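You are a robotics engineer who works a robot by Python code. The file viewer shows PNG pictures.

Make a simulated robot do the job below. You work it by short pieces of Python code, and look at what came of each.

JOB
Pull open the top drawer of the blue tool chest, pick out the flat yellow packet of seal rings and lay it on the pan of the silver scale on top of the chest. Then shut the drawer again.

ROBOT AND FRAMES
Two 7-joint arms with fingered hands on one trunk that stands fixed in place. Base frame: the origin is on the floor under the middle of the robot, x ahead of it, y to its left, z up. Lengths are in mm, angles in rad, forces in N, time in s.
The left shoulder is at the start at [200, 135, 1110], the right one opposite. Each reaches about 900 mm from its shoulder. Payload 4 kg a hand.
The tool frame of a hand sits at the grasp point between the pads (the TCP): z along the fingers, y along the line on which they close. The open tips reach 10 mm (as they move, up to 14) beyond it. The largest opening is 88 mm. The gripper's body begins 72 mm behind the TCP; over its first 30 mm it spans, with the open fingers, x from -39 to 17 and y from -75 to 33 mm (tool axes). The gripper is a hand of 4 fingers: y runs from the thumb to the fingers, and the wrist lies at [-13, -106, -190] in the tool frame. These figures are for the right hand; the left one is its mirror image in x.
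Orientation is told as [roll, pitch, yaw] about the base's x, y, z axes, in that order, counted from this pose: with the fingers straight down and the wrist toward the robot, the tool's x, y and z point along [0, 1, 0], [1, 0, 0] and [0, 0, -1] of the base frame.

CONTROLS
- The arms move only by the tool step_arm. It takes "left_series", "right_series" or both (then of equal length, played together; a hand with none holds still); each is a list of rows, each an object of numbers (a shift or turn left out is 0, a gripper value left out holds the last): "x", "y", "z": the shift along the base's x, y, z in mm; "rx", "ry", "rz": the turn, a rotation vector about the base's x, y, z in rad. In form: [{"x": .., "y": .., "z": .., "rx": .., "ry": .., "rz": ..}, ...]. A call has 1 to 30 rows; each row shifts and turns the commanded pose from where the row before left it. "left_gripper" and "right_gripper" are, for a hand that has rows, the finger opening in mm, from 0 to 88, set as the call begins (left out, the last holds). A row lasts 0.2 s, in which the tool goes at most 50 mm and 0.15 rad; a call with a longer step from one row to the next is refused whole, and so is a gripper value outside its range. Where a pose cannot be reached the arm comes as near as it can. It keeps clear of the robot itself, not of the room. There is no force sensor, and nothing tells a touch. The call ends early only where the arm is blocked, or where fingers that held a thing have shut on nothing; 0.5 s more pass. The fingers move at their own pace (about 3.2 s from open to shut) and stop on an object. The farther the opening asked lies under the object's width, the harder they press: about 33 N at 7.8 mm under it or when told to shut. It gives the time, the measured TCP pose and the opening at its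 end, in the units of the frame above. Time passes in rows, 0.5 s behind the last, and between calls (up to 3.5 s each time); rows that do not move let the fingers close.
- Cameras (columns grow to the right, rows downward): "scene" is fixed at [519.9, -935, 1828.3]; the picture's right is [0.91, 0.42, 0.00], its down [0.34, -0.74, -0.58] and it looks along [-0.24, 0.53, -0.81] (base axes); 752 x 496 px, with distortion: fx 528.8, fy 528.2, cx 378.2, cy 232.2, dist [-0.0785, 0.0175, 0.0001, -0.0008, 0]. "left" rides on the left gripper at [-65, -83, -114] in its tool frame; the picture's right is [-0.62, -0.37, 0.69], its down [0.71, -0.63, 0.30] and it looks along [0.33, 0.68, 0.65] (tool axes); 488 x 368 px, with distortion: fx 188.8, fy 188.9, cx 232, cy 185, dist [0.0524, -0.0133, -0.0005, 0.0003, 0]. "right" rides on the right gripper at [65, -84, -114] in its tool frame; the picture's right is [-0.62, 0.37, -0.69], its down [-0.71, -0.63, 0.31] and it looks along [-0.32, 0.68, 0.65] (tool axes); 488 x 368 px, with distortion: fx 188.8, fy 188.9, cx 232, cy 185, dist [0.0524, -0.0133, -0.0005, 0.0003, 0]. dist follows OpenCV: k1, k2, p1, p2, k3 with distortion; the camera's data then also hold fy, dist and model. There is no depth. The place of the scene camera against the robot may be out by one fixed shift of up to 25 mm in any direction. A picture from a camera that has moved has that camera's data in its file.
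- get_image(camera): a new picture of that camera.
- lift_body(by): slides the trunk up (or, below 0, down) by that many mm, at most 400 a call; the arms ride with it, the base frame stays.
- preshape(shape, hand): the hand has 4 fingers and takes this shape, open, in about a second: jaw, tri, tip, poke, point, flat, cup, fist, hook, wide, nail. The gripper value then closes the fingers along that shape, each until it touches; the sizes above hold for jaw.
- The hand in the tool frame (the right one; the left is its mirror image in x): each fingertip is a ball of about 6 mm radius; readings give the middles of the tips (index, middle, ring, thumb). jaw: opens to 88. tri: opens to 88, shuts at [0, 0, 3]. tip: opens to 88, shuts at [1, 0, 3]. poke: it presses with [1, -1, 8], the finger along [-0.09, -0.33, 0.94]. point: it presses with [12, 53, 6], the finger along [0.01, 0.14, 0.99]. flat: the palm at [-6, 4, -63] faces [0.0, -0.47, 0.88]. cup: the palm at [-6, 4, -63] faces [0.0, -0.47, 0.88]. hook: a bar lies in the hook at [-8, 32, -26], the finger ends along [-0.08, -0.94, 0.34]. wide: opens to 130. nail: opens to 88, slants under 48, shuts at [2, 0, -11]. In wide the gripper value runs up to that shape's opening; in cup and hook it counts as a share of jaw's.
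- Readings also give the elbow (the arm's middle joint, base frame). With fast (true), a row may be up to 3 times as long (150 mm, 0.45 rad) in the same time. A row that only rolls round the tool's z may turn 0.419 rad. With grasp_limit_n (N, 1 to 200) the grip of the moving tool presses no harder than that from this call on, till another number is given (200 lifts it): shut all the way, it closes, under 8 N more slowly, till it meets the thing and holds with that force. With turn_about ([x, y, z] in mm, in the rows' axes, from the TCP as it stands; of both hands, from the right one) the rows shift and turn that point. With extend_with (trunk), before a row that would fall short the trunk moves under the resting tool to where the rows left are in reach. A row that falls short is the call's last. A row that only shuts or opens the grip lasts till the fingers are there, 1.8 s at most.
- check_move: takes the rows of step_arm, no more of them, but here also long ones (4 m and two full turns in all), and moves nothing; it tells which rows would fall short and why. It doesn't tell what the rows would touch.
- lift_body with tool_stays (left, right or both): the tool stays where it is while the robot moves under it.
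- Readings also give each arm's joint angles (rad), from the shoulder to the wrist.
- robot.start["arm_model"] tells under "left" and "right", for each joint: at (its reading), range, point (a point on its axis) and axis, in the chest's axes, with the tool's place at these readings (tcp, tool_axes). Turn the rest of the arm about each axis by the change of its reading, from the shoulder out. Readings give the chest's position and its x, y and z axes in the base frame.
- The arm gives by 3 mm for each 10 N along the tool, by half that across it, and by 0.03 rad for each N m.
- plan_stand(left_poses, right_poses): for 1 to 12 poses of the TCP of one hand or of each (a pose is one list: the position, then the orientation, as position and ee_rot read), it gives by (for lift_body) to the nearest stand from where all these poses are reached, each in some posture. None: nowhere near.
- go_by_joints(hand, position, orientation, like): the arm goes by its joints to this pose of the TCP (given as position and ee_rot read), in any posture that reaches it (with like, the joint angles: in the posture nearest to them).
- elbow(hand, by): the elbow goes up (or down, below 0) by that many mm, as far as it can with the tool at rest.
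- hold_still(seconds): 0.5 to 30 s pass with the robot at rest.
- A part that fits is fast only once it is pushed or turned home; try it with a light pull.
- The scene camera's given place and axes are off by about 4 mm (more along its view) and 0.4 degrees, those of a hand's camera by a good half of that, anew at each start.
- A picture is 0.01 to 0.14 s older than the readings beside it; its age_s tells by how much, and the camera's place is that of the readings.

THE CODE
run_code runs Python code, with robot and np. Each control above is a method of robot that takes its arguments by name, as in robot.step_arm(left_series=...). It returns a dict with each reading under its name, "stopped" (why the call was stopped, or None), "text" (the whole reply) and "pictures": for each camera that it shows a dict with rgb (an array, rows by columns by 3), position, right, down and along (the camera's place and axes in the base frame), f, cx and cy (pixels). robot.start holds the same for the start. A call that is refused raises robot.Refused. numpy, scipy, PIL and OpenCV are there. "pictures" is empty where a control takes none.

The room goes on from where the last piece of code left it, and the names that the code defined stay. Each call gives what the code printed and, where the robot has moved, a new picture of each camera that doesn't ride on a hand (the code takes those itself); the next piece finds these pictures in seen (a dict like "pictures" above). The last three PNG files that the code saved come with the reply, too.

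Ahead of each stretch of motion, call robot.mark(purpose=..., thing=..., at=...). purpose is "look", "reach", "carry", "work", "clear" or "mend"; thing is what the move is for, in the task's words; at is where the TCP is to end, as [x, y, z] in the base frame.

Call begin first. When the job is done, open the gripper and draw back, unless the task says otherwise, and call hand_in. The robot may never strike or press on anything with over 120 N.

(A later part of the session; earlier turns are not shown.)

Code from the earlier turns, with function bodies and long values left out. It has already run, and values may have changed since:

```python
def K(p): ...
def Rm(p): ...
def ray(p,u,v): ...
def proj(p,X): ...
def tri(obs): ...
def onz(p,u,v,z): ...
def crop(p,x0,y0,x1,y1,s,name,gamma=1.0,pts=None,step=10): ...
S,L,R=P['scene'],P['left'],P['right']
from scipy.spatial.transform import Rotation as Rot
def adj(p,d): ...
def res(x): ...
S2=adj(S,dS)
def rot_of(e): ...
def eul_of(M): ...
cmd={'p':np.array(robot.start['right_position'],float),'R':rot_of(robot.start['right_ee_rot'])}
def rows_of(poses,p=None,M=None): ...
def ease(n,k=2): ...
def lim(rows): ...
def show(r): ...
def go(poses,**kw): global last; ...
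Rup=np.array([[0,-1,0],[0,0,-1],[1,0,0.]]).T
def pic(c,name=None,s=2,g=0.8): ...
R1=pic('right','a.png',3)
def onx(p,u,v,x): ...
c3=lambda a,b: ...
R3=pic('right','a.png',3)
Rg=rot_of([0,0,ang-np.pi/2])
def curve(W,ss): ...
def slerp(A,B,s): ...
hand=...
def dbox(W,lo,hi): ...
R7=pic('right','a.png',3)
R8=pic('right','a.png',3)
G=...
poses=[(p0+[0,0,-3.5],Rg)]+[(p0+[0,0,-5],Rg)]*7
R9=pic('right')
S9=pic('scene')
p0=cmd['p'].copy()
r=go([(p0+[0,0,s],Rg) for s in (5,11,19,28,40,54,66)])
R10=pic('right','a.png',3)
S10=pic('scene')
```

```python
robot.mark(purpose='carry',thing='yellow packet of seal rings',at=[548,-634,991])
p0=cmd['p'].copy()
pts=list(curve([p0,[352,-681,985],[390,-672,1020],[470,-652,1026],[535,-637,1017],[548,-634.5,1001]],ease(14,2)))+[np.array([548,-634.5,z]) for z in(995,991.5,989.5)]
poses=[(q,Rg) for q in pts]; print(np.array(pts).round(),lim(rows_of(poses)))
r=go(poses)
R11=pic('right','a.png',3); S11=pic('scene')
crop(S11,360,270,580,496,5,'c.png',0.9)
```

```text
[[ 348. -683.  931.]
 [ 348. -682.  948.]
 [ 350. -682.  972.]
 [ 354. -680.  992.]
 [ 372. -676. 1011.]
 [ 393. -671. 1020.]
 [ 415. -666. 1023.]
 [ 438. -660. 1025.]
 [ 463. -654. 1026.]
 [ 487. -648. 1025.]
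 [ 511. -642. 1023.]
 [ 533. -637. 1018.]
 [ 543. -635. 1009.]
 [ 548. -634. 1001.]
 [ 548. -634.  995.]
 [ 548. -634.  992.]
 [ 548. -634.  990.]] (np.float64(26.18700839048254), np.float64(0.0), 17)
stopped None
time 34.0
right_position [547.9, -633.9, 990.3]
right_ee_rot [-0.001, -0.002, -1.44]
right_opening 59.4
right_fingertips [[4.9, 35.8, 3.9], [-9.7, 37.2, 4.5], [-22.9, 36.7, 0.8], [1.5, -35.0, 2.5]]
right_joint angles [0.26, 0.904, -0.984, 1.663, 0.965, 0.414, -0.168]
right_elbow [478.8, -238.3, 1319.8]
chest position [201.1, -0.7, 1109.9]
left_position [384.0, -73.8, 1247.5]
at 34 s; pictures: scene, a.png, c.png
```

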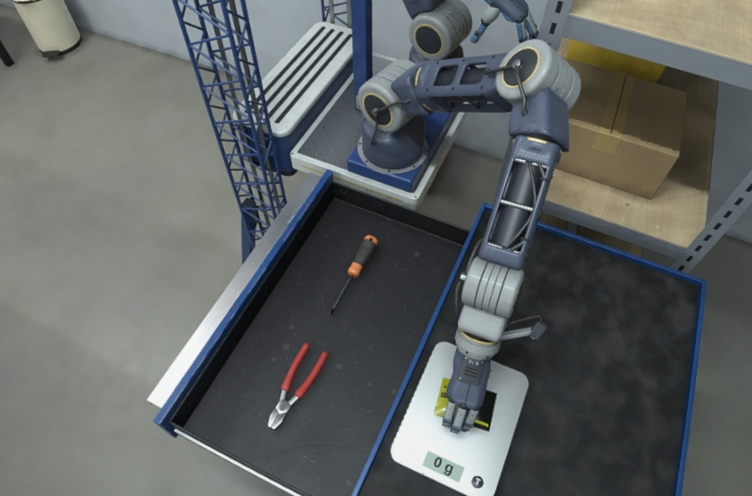

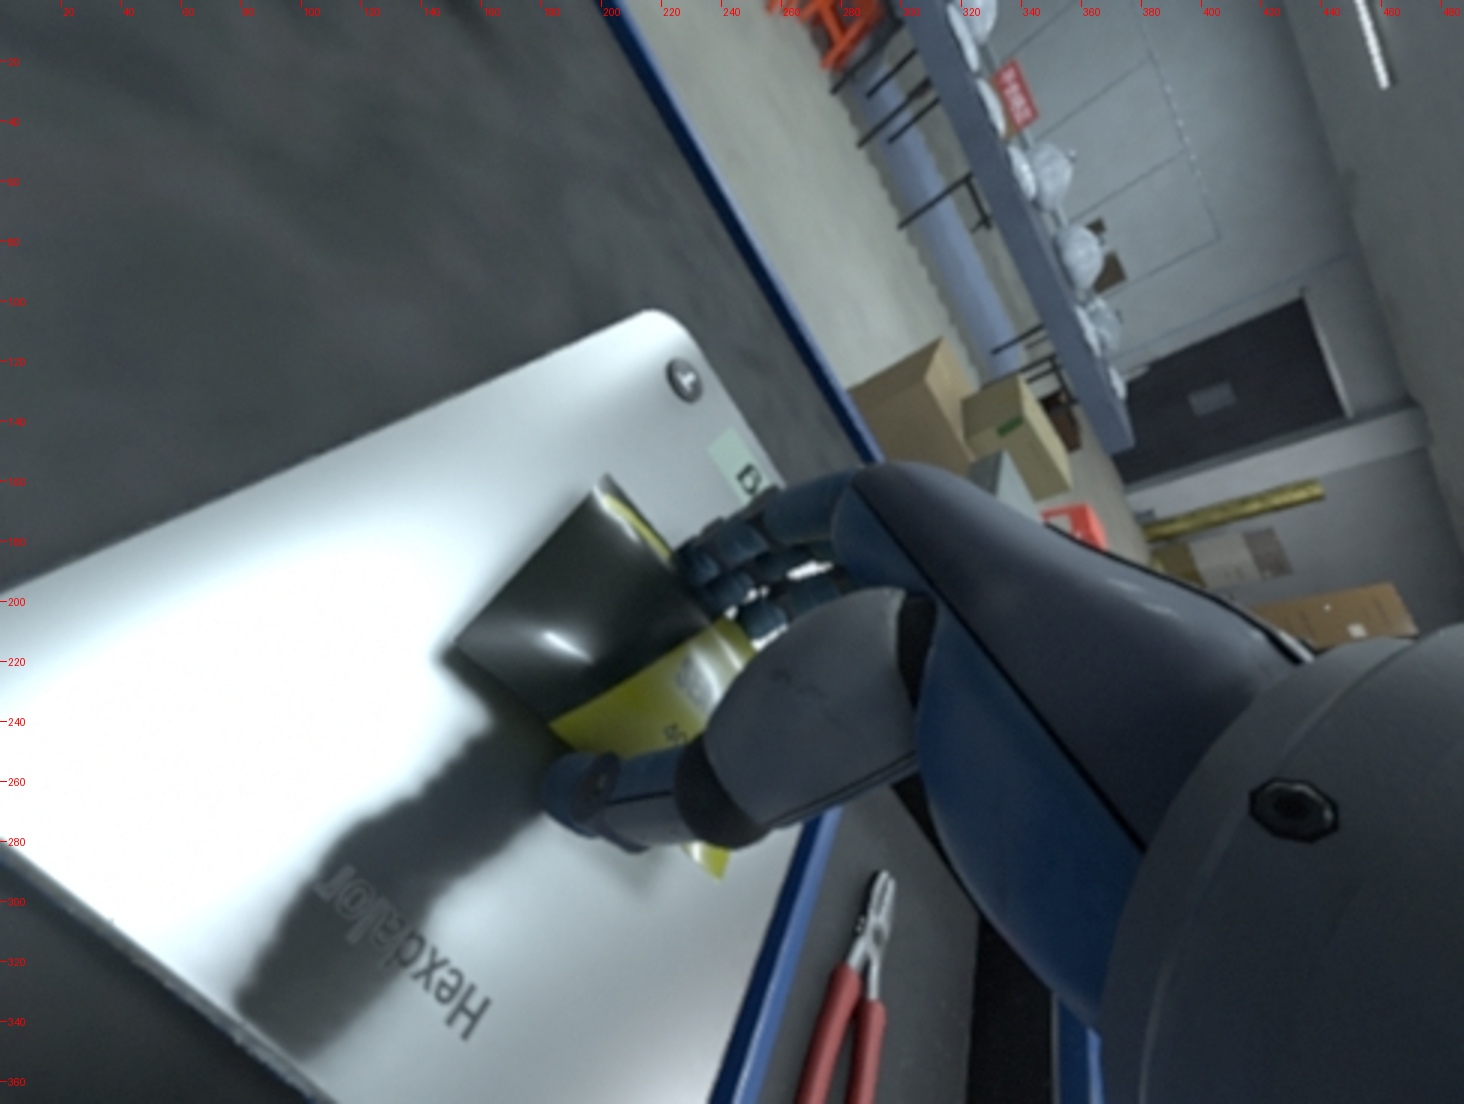

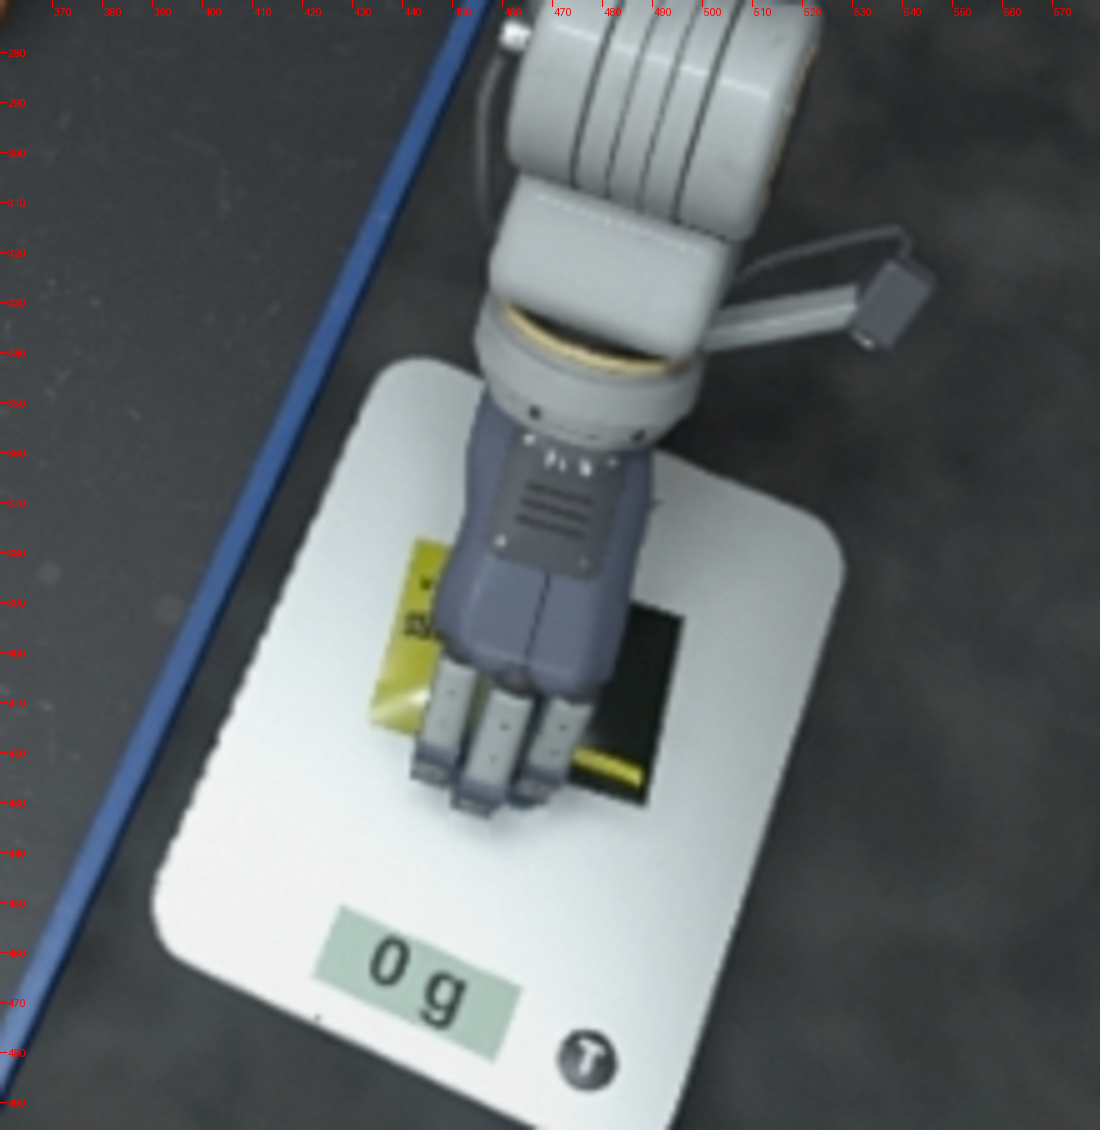

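```python
q=robot.get_image(camera='left'); L11=q['pictures']['left']; crop(L11,0,0,488,368,2,'a.png',0.8,step=40)
print(r['text'])
crop(S11,340,0,620,200,5,'b.png',0.8)
print('T',tri([(R11,*c3(684,380)),(S2,477,481.5)]),'logo',tri([(R11,*c3(402,945)),(S2,480,366)]),'disp',tri([(R11,*c3(708,447)),(S2,463.5,466.8)]))
print('c4',tri([(R11,*c3(607,471)),(S2,488.7,430.7)]),'c3',tri([(R11,*c3(452,640)),(S2,496,392.8)]),'c2',tri([(R11,*c3(721,881)),(S2,442.5,377)]))
print('post foot',onz(L,402,249,0),onz(R,9,200,0))
```

```text
time: 34.0
left_position: [384.0, -73.8, 1247.5]
left_ee_rot: [0.001, 0.001, -0.002]
left_opening: 87.5
left_shape: jaw
left_fingertips: [[-4.5, 49.0, 1.5], [9.2, 50.5, 3.4], [23.5, 49.7, 0.1], [0.6, -49.5, 1.2]]
left_joint angles: [-0.169, -0.576, 0.59, 2.152, -0.141, 0.998, 0.806]
left_elbow: [29.1, 143.0, 1428.1]
right_position: [547.9, -633.9, 990.3]
right_ee_rot: [-0.001, -0.002, -1.44]
right_opening: 59.4
right_shape: jaw
right_fingertips: [[4.9, 35.8, 3.9], [-9.7, 37.2, 4.5], [-22.9, 36.7, 0.8], [1.5, -35.0, 2.5]]
right_joint angles: [0.26, 0.904, -0.984, 1.663, 0.965, 0.414, -0.168]
right_elbow: [478.8, -238.3, 1319.8]
right joints allow a turn about the tool's z of: [1.745, -2.618]
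trunk travel left (down, up): [-565.0, 205.0]
chest position: [201.1, -0.7, 1109.9]
chest axes: [[1.0, 0.0001, -0.0011], [-0.0001, 1.0, 0.0004], [0.0011, -0.0004, 1.0]]
T (array([ 604.9, -734.5,  975.7]), [2.8, 2.8]) logo (array([ 548.6, -556.5,  969.1]), [1.4, 1.4]) disp (array([ 579.3, -723.1,  975.6]), [2.9, 2.9])
c4 (array([ 595.9, -659.2,  986.9]), [2.4, 2.4]) c3 (array([ 587.6, -595.5,  983.6]), [2.0, 2.0]) c2 (array([ 497.2, -606.6,  984.6]), [0.6, 0.6])
post foot [ 457.1 -121.2    0. ] [ 466.9 -103.9    0. ]
at 34 s; pictures: a.png, b.png
```

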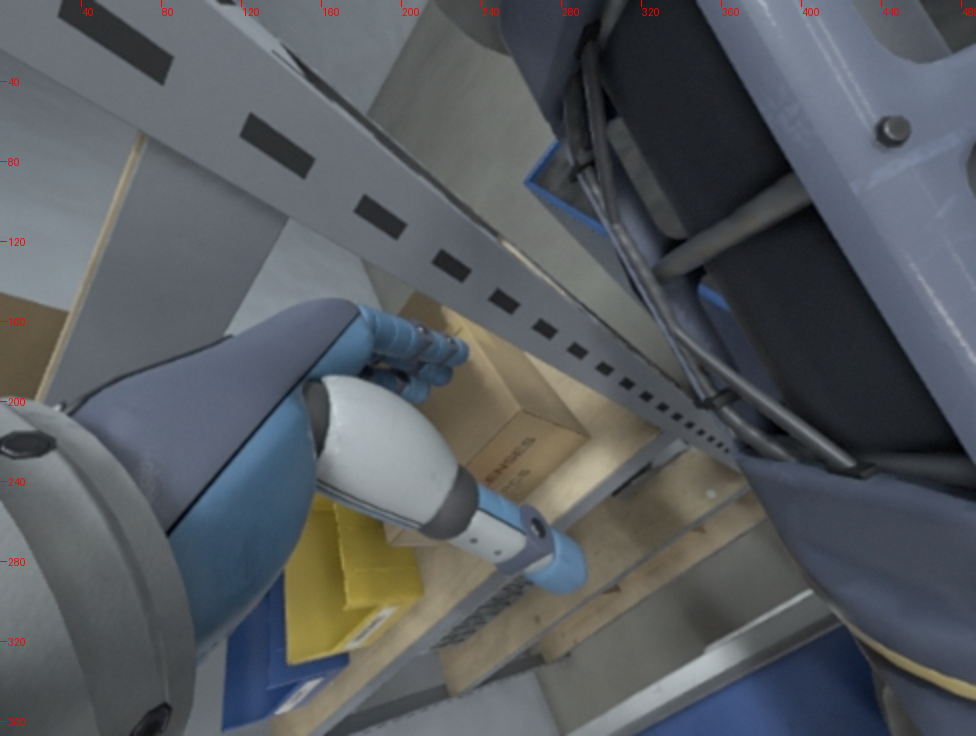

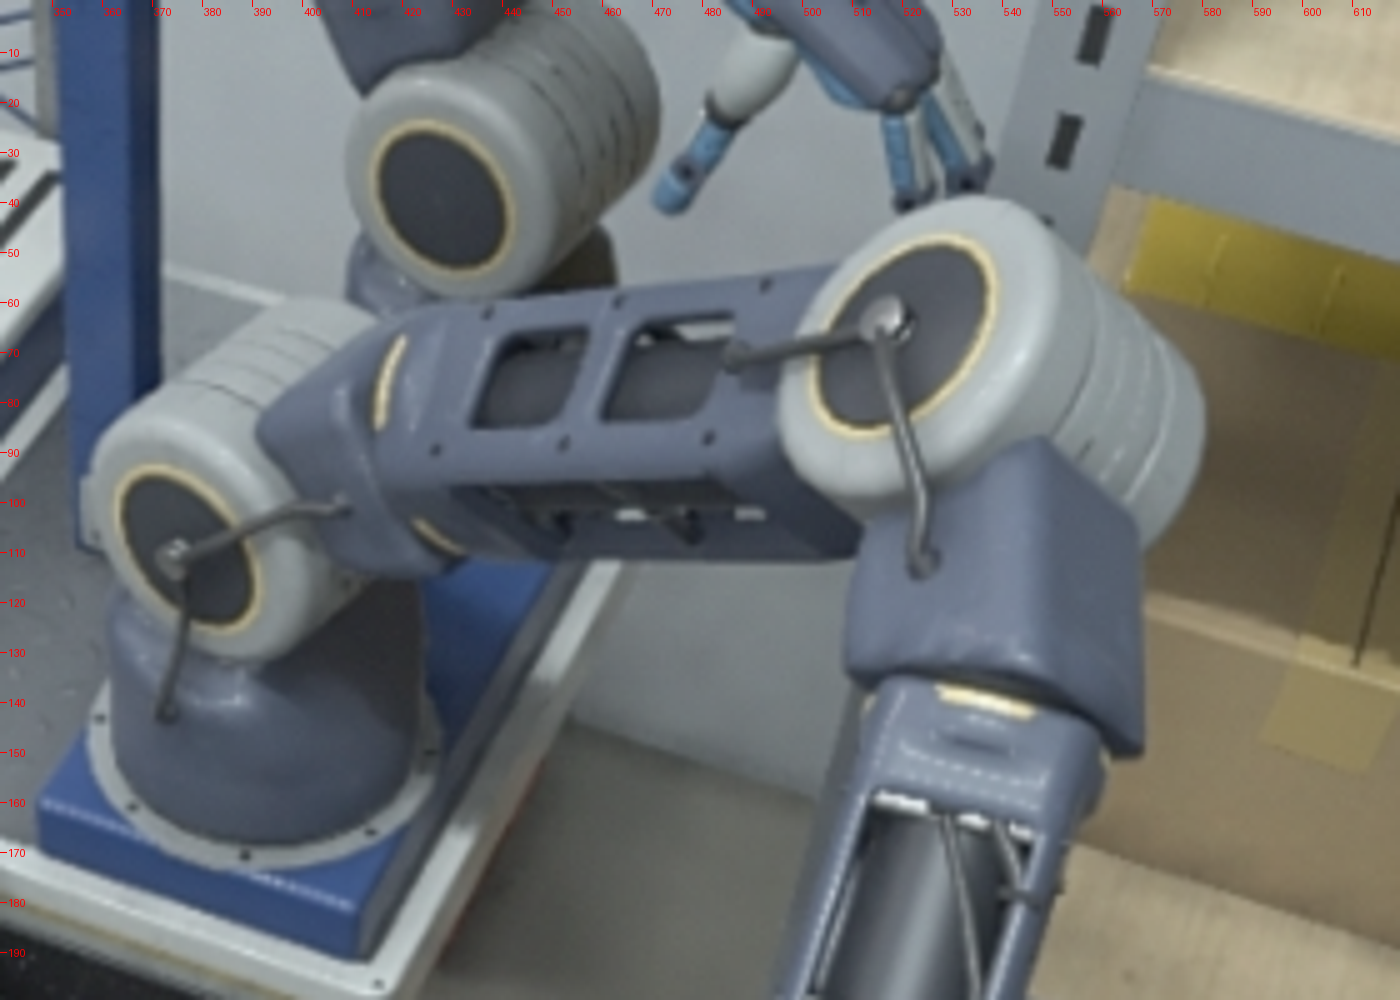

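```python
am=robot.start['arm_model']['right']; CH=np.array([200.7,-0.7,1110.2])
def fk(q):
    T=np.eye(3);t=np.zeros(3);Ps=[];As=[]
    for i in range(7):
        p=T@np.array(am['point'][i])+t; a=T@np.array(am['axis'][i]); Ps.append(p+CH);As.append(a)
        Q=Rot.from_rotvec(a/np.linalg.norm(a)*(q[i]-am['at'][i])).as_matrix(); T=Q@T; t=Q@(t-p)+p
    return T@np.array(am['tcp'])+t+CH,T@np.array(am['tool_axes']).T,np.array(Ps),np.array(As)
def sim(q,poses):
    q=np.array(q,float);out=[]
    for p,N in poses:
        for it in range(8):
            x,M,Ps,As=fk(q); J=np.r_[np.cross(As,x-Ps).T/300,As.T]
            e=np.r_[(p-x)/300,Rot.from_matrix(N@M.T).as_rotvec()]; q=q+J.T@np.linalg.solve(J@J.T+1e-4*np.eye(6),e)*0.7
        out.append((q.copy(),fk(q)[2][3]))
    return out
o=sim([1.429,0.695,0.164,1.894,1.07,-0.188,-1.016],poses); print('replay',o[-1])
p0=cmd['p']+[0,0,-2]
ss=ease(21,2)
pts=curve([p0+[0,0,24],[520,-630,1035],[400,-610,1045],[220,-580,1045],[70,-555,1025],[15,-546,975],[12,-545,935],[22,-545,916]],ss)
rs=np.r_[0,ease(18,1),1,1]
ret=[(p0+[0,0,9],Rg),(p0+[0,0,24],Rg)]+[(q,slerp(Rg,Rup,s)) for q,s in zip(pts,rs)]
print(lim(rows_of(ret)))
for (q,e),(p,N) in zip(sim(r['right_joint angles'],ret),ret):
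    W=p+hand@N.T; print(p.round(),q.round(2),e.round(),dbox(W,[47,-870,905],[83,-250,929]),dbox(W,[82,-870,850],[104,-250,955]),dbox(W,[440,-900,0],[900,-210,980]))
print(robot.check_move(right_series=rows_of(ret+[(np.array([400,-545,916.]),Rup)]))['text'])
```

```text
replay (array([ 0.2611,  0.916 , -0.9874,  1.6583,  0.9826,  0.4193, -0.1778]), array([ 479.8772, -242.142 , 1314.2396]))
(np.float64(35.79606791025832), np.float64(0.12771827937246472), 23)
[ 548. -634.  996.] [ 0.26  0.91 -0.99  1.65  0.96  0.43 -0.16] [ 478. -241. 1318.] 423.0 399.0 6.0
[ 548. -634. 1012.] [ 0.24  0.89 -1.03  1.64  0.93  0.46 -0.14] [ 476. -236. 1322.] 425.0 401.0 22.0
[ 540. -633. 1020.] [ 0.24  0.87 -1.04  1.66  0.93  0.47 -0.15] [ 471. -234. 1330.] 419.0 394.0 30.0
[ 523. -630. 1034.] [ 0.25  0.82 -1.06  1.69  0.92  0.51 -0.15] [ 459. -235. 1343.] 408.0 382.0 41.0
[ 493. -626. 1039.] [ 0.3   0.76 -1.05  1.73  0.94  0.57 -0.15] [ 441. -244. 1359.] 385.0 359.0 39.0
[ 460. -620. 1043.] [ 0.36  0.71 -1.04  1.79  0.97  0.62 -0.16] [ 420. -253. 1373.] 349.0 323.0 40.0
[ 426. -614. 1045.] [ 0.44  0.66 -1.03  1.83  0.99  0.69 -0.17] [ 400. -264. 1384.] 313.0 285.0 43.0
[ 393. -609. 1045.] [ 0.52  0.63 -1.03  1.87  1.02  0.76 -0.18] [ 381. -276. 1391.] 277.0 248.0 53.0
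[ 360. -603. 1045.] [ 0.61  0.61 -1.02  1.89  1.03  0.84 -0.18] [ 364. -289. 1395.] 241.0 210.0 79.0
[ 327. -598. 1045.] [ 0.71  0.61 -1.01  1.9   1.05  0.93 -0.19] [ 347. -304. 1396.] 205.0 173.0 109.0
[ 294. -592. 1045.] [ 0.82  0.61 -1.01  1.9   1.06  1.03 -0.18] [ 329. -320. 1394.] 170.0 138.0 140.0
[ 262. -587. 1045.] [ 0.93  0.63 -1.    1.9   1.06  1.14 -0.17] [ 311. -338. 1390.] 138.0 105.0 171.0
[ 229. -581. 1045.] [ 1.05  0.66 -0.99  1.88  1.06  1.24 -0.16] [ 292. -356. 1383.] 110.0 76.0 202.0
[ 196. -576. 1044.] [ 1.16  0.7  -0.98  1.85  1.06  1.35 -0.14] [ 269. -375. 1373.] 85.0 52.0 235.0
[ 162. -570. 1042.] [ 1.28  0.75 -0.97  1.81  1.05  1.46 -0.11] [ 244. -394. 1361.] 63.0 31.0 268.0
[ 128. -565. 1038.] [ 1.4   0.8  -0.95  1.76  1.05  1.56 -0.08] [ 216. -411. 1345.] 45.0 13.0 301.0
[  96. -559. 1032.] [ 1.52  0.87 -0.93  1.7   1.05  1.65 -0.04] [ 186. -425. 1327.] 33.0 7.0 333.0
[  67. -555. 1024.] [ 1.62  0.93 -0.91  1.64  1.05  1.74  0.01] [ 156. -436. 1308.] 26.0 15.0 362.0
[  36. -550. 1006.] [ 1.72  1.01 -0.88  1.57  1.07  1.81  0.06] [ 123. -445. 1282.] 15.0 38.0 392.0
[  16. -546.  979.] [ 1.81  1.1  -0.85  1.51  1.1   1.86  0.12] [  95. -452. 1252.] 22.0 56.0 413.0
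[  12. -545.  947.] [ 1.84  1.17 -0.82  1.49  1.13  1.85  0.14] [  83. -458. 1227.] 25.0 60.0 418.0
[  15. -545.  926.] [ 1.84  1.21 -0.81  1.49  1.15  1.82  0.12] [  81. -462. 1213.] 22.0 57.0 415.0
[  22. -545.  916.] [ 1.83  1.22 -0.8   1.5   1.16  1.81  0.11] [  85. -464. 1210.] 15.0 50.0 408.0
every row is in reach
right fingertips at the last pose, as now bent (base frame): [[404.0, -549.0, 882.0], [404.0, -535.0, 880.0], [400.0, -521.0, 881.0], [402.0, -545.0, 953.0]]
at 34 s; pictures: scene
```

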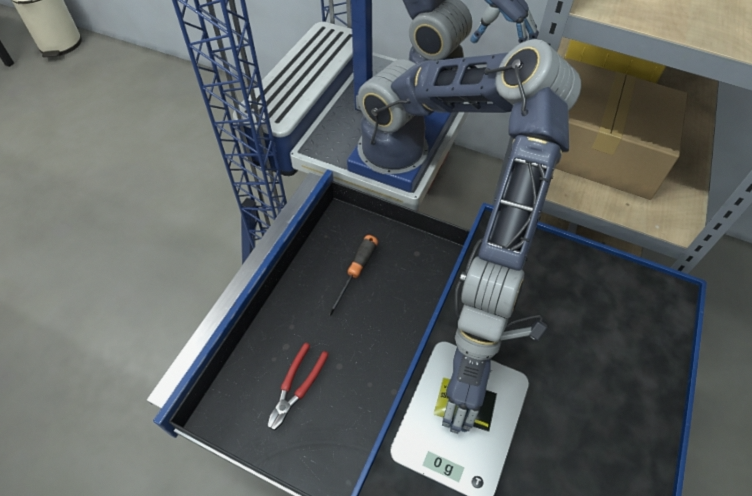

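```python
robot.mark(purpose='clear',thing='yellow packet of seal rings',at=[548,-634,1013])
r=go([(p0,Rg)]*5+ret[:2],right_gripper=80)
R12=pic('right','a.png',3); S12=pic('scene')
crop(S12,360,270,580,496,5,'c.png',0.9)
```

```text
stopped None
time 35.8
right_position [548.7, -634.3, 1013.4]
right_ee_rot [0.001, -0.002, -1.44]
right_opening 81.2
right_fingertips [[5.0, 45.8, 2.6], [-8.7, 45.3, 3.9], [-22.9, 45.9, -0.1], [-0.5, -47.3, 2.2]]
right_joint angles [0.239, 0.885, -1.031, 1.646, 0.925, 0.464, -0.134]
right_elbow [473.4, -235.1, 1324.3]
chest position [201.1, -0.7, 1109.9]
left_position [383.9, -73.8, 1247.5]
at 36 s; pictures: scene, a.png, c.png
```

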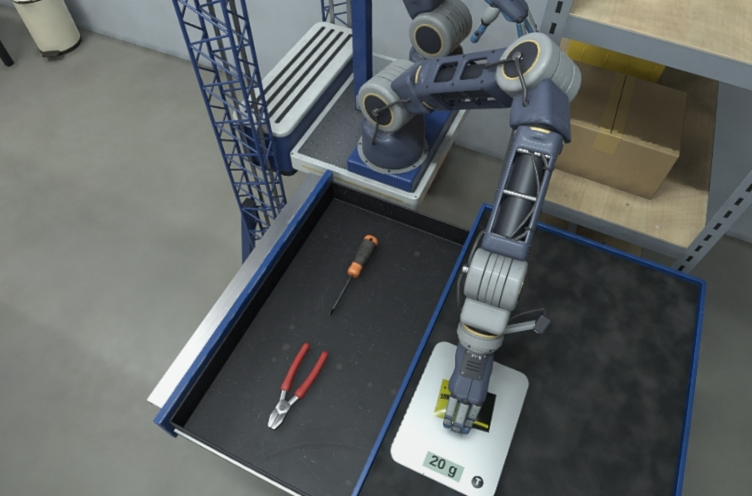

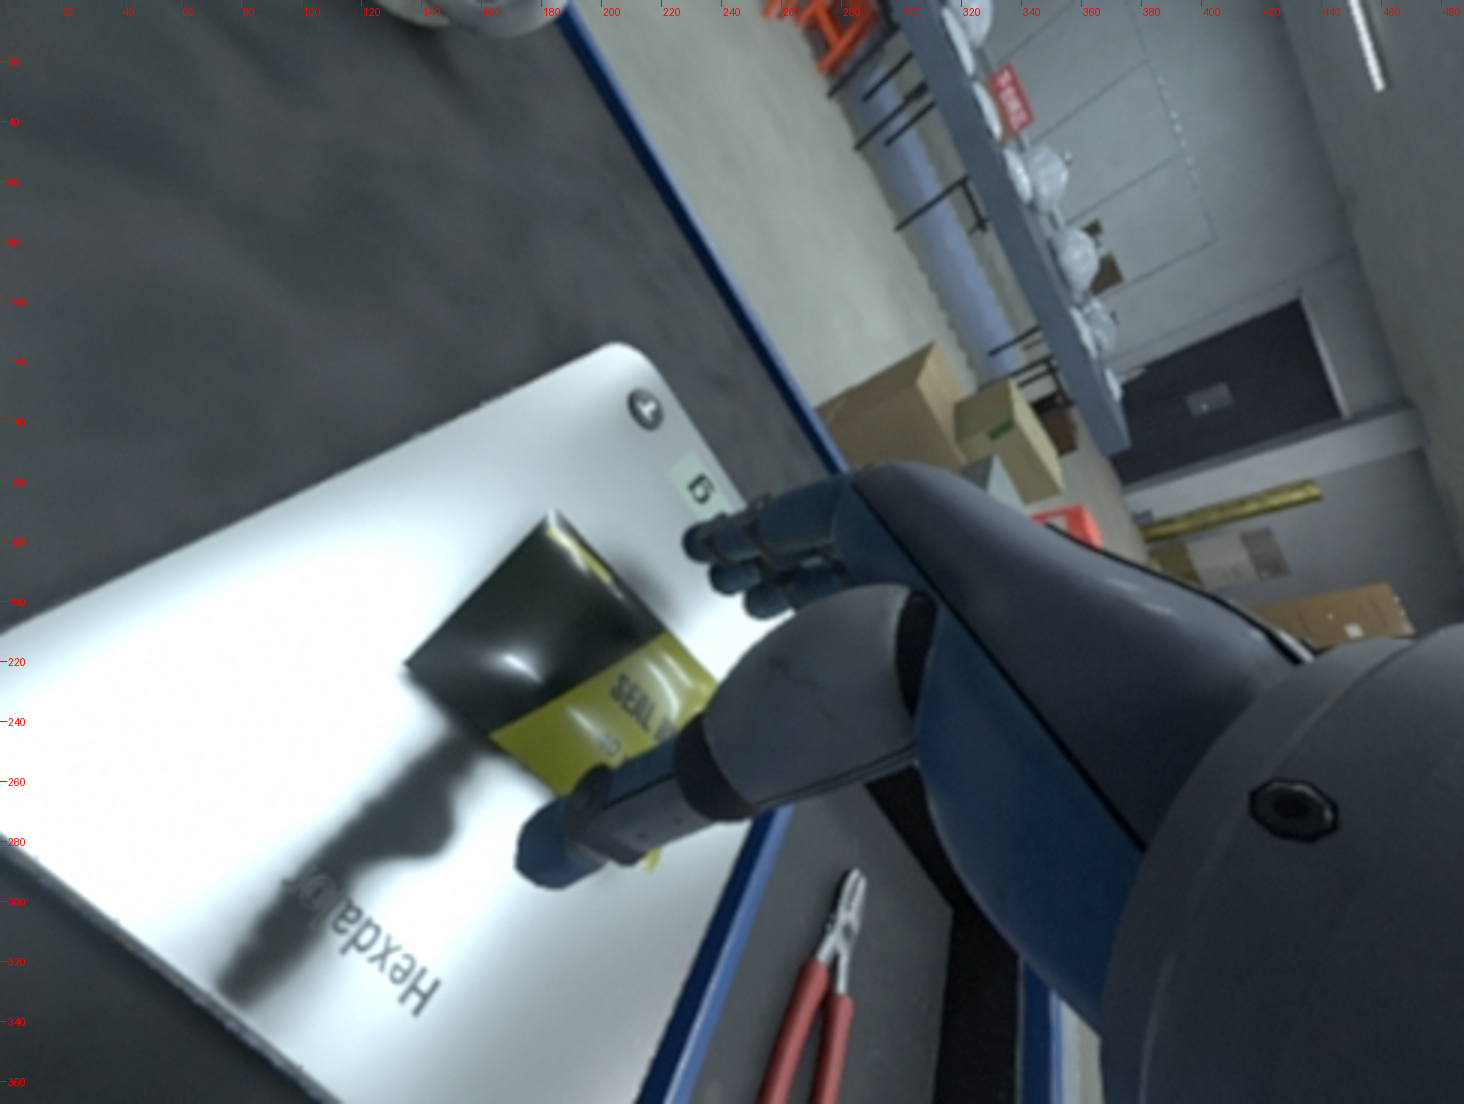

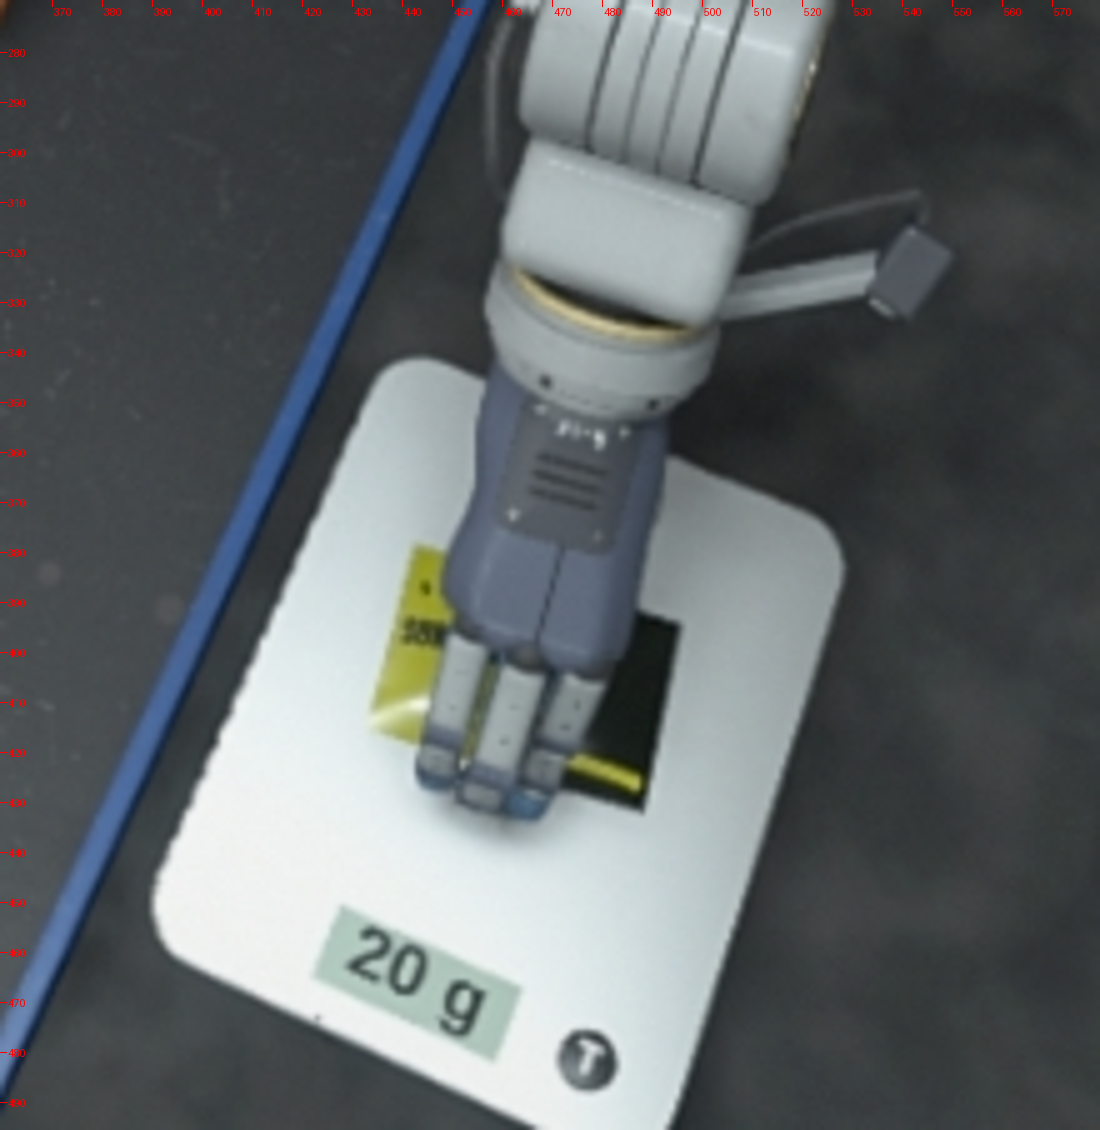

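```python
robot.mark(purpose='reach',thing='top drawer of the blue tool chest',at=[23,-544,918])
r=go(ret[2:],right_gripper=2,grasp_limit_n=200)
R13=pic('right','a.png',3); S13=pic('scene','b.png',2)
print(onz(S2,147.5,399.5,928.5))
```

```text
stopped None
time 40.5
right_position [22.0, -544.1, 918.8]
right_ee_rot [-1.062, 1.567, 2.079]
right_opening 19.6
right_fingertips [[4.9, 40.0, 3.5], [-8.5, 7.0, 3.8], [-23.1, 9.4, 0.5], [0.1, -6.6, 2.0]]
right_joint angles [1.864, 1.187, -0.74, 1.503, 1.119, 1.766, 0.134]
right_elbow [78.1, -455.9, 1219.6]
chest position [200.3, -1.0, 1109.9]
left_position [383.7, -74.5, 1247.5]
[  48.8 -836.6  928.5]
at 41 s; pictures: scene, a.png, b.png
```

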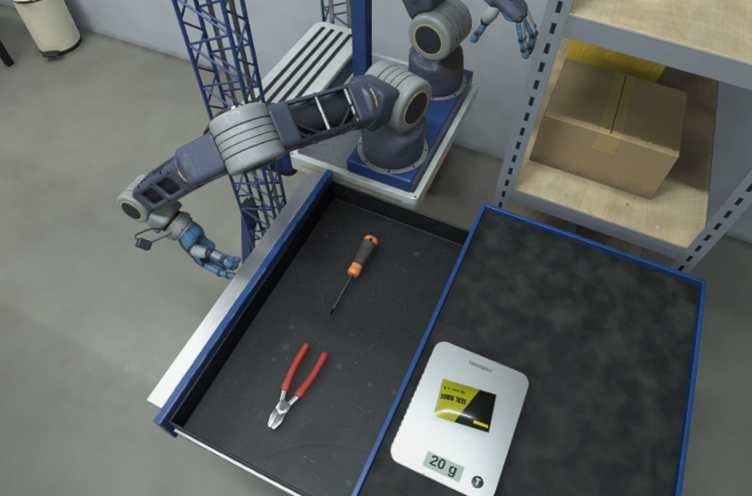

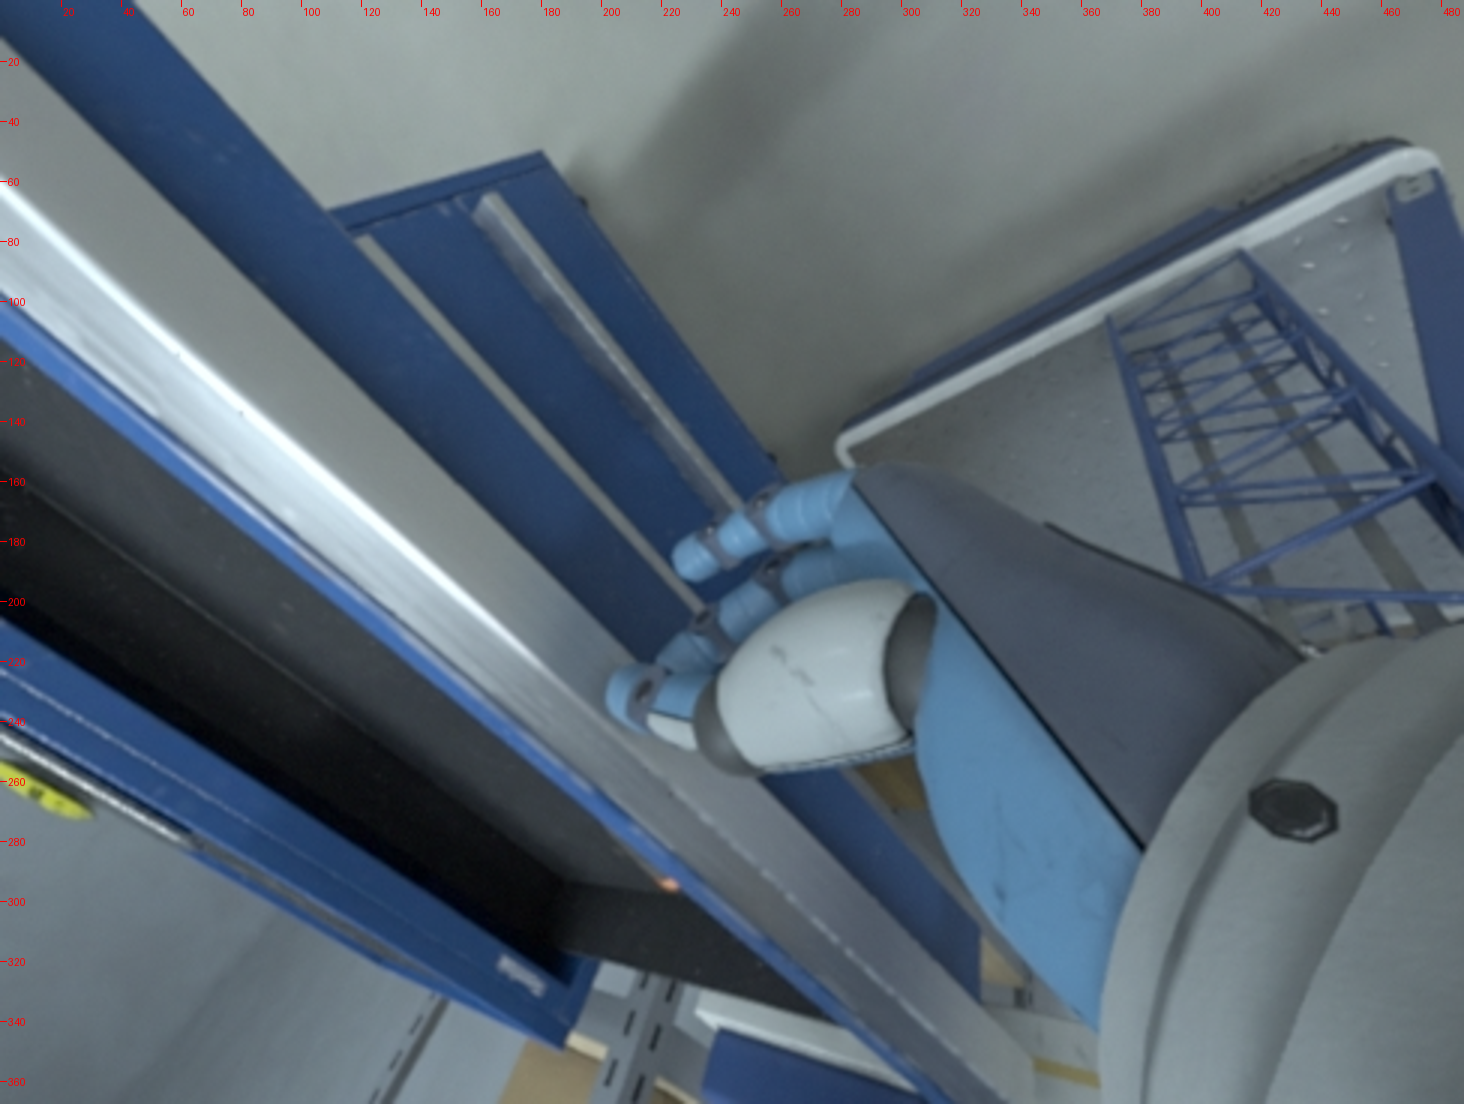

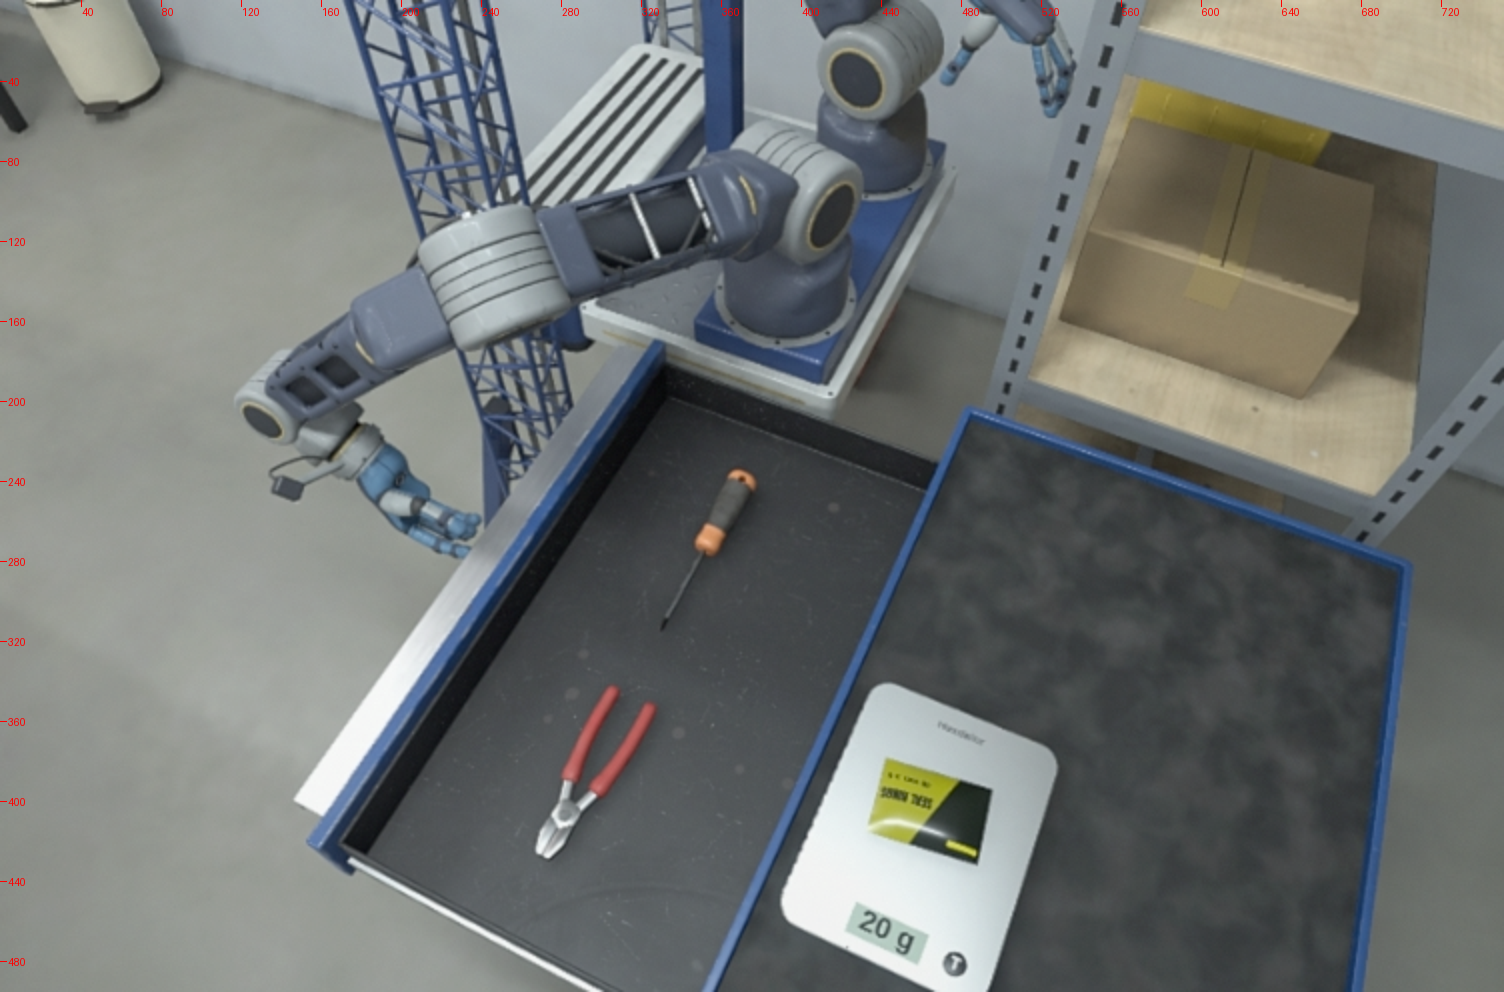

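```python
robot.mark(purpose='work',thing='top drawer of the blue tool chest',at=[398,-544,919])
st=np.array([7,6,6,9,13,17,21,24,24,24,24,24,24,24,24,23,20,17,14,11,8,6,4,3]);print(st.sum())
p0=cmd['p'].copy(); print(p0)
r=go([(p0+[s,0,1],Rup) for s in np.cumsum(st)]); print(cmd['p'])
R14=pic('right','a.png',3); S14=pic('scene','b.png',2); L14=pic('left')
crop(L14,370,100,488,245,8,'c.png',0.8)
```

```text
377
[  22. -545.  916.]
stopped None
time 46.7
right_position [396.9, -545.2, 917.8]
right_ee_rot [-0.44, 1.565, 2.695]
right_opening 2.5
right_fingertips [[4.7, 7.2, 2.8], [-9.2, 5.2, 2.8], [-22.3, 8.2, 0.0], [0.1, -2.1, 0.8]]
right_joint angles [1.127, 0.909, -0.517, 2.096, 1.606, 1.304, 0.26]
right_elbow [314.8, -418.4, 1305.6]
chest position [200.6, -1.0, 1110.7]
left_position [384.0, -74.5, 1247.4]
[ 399. -545.  917.]
at 47 s; pictures: scene, a.png, b.png, c.png
```

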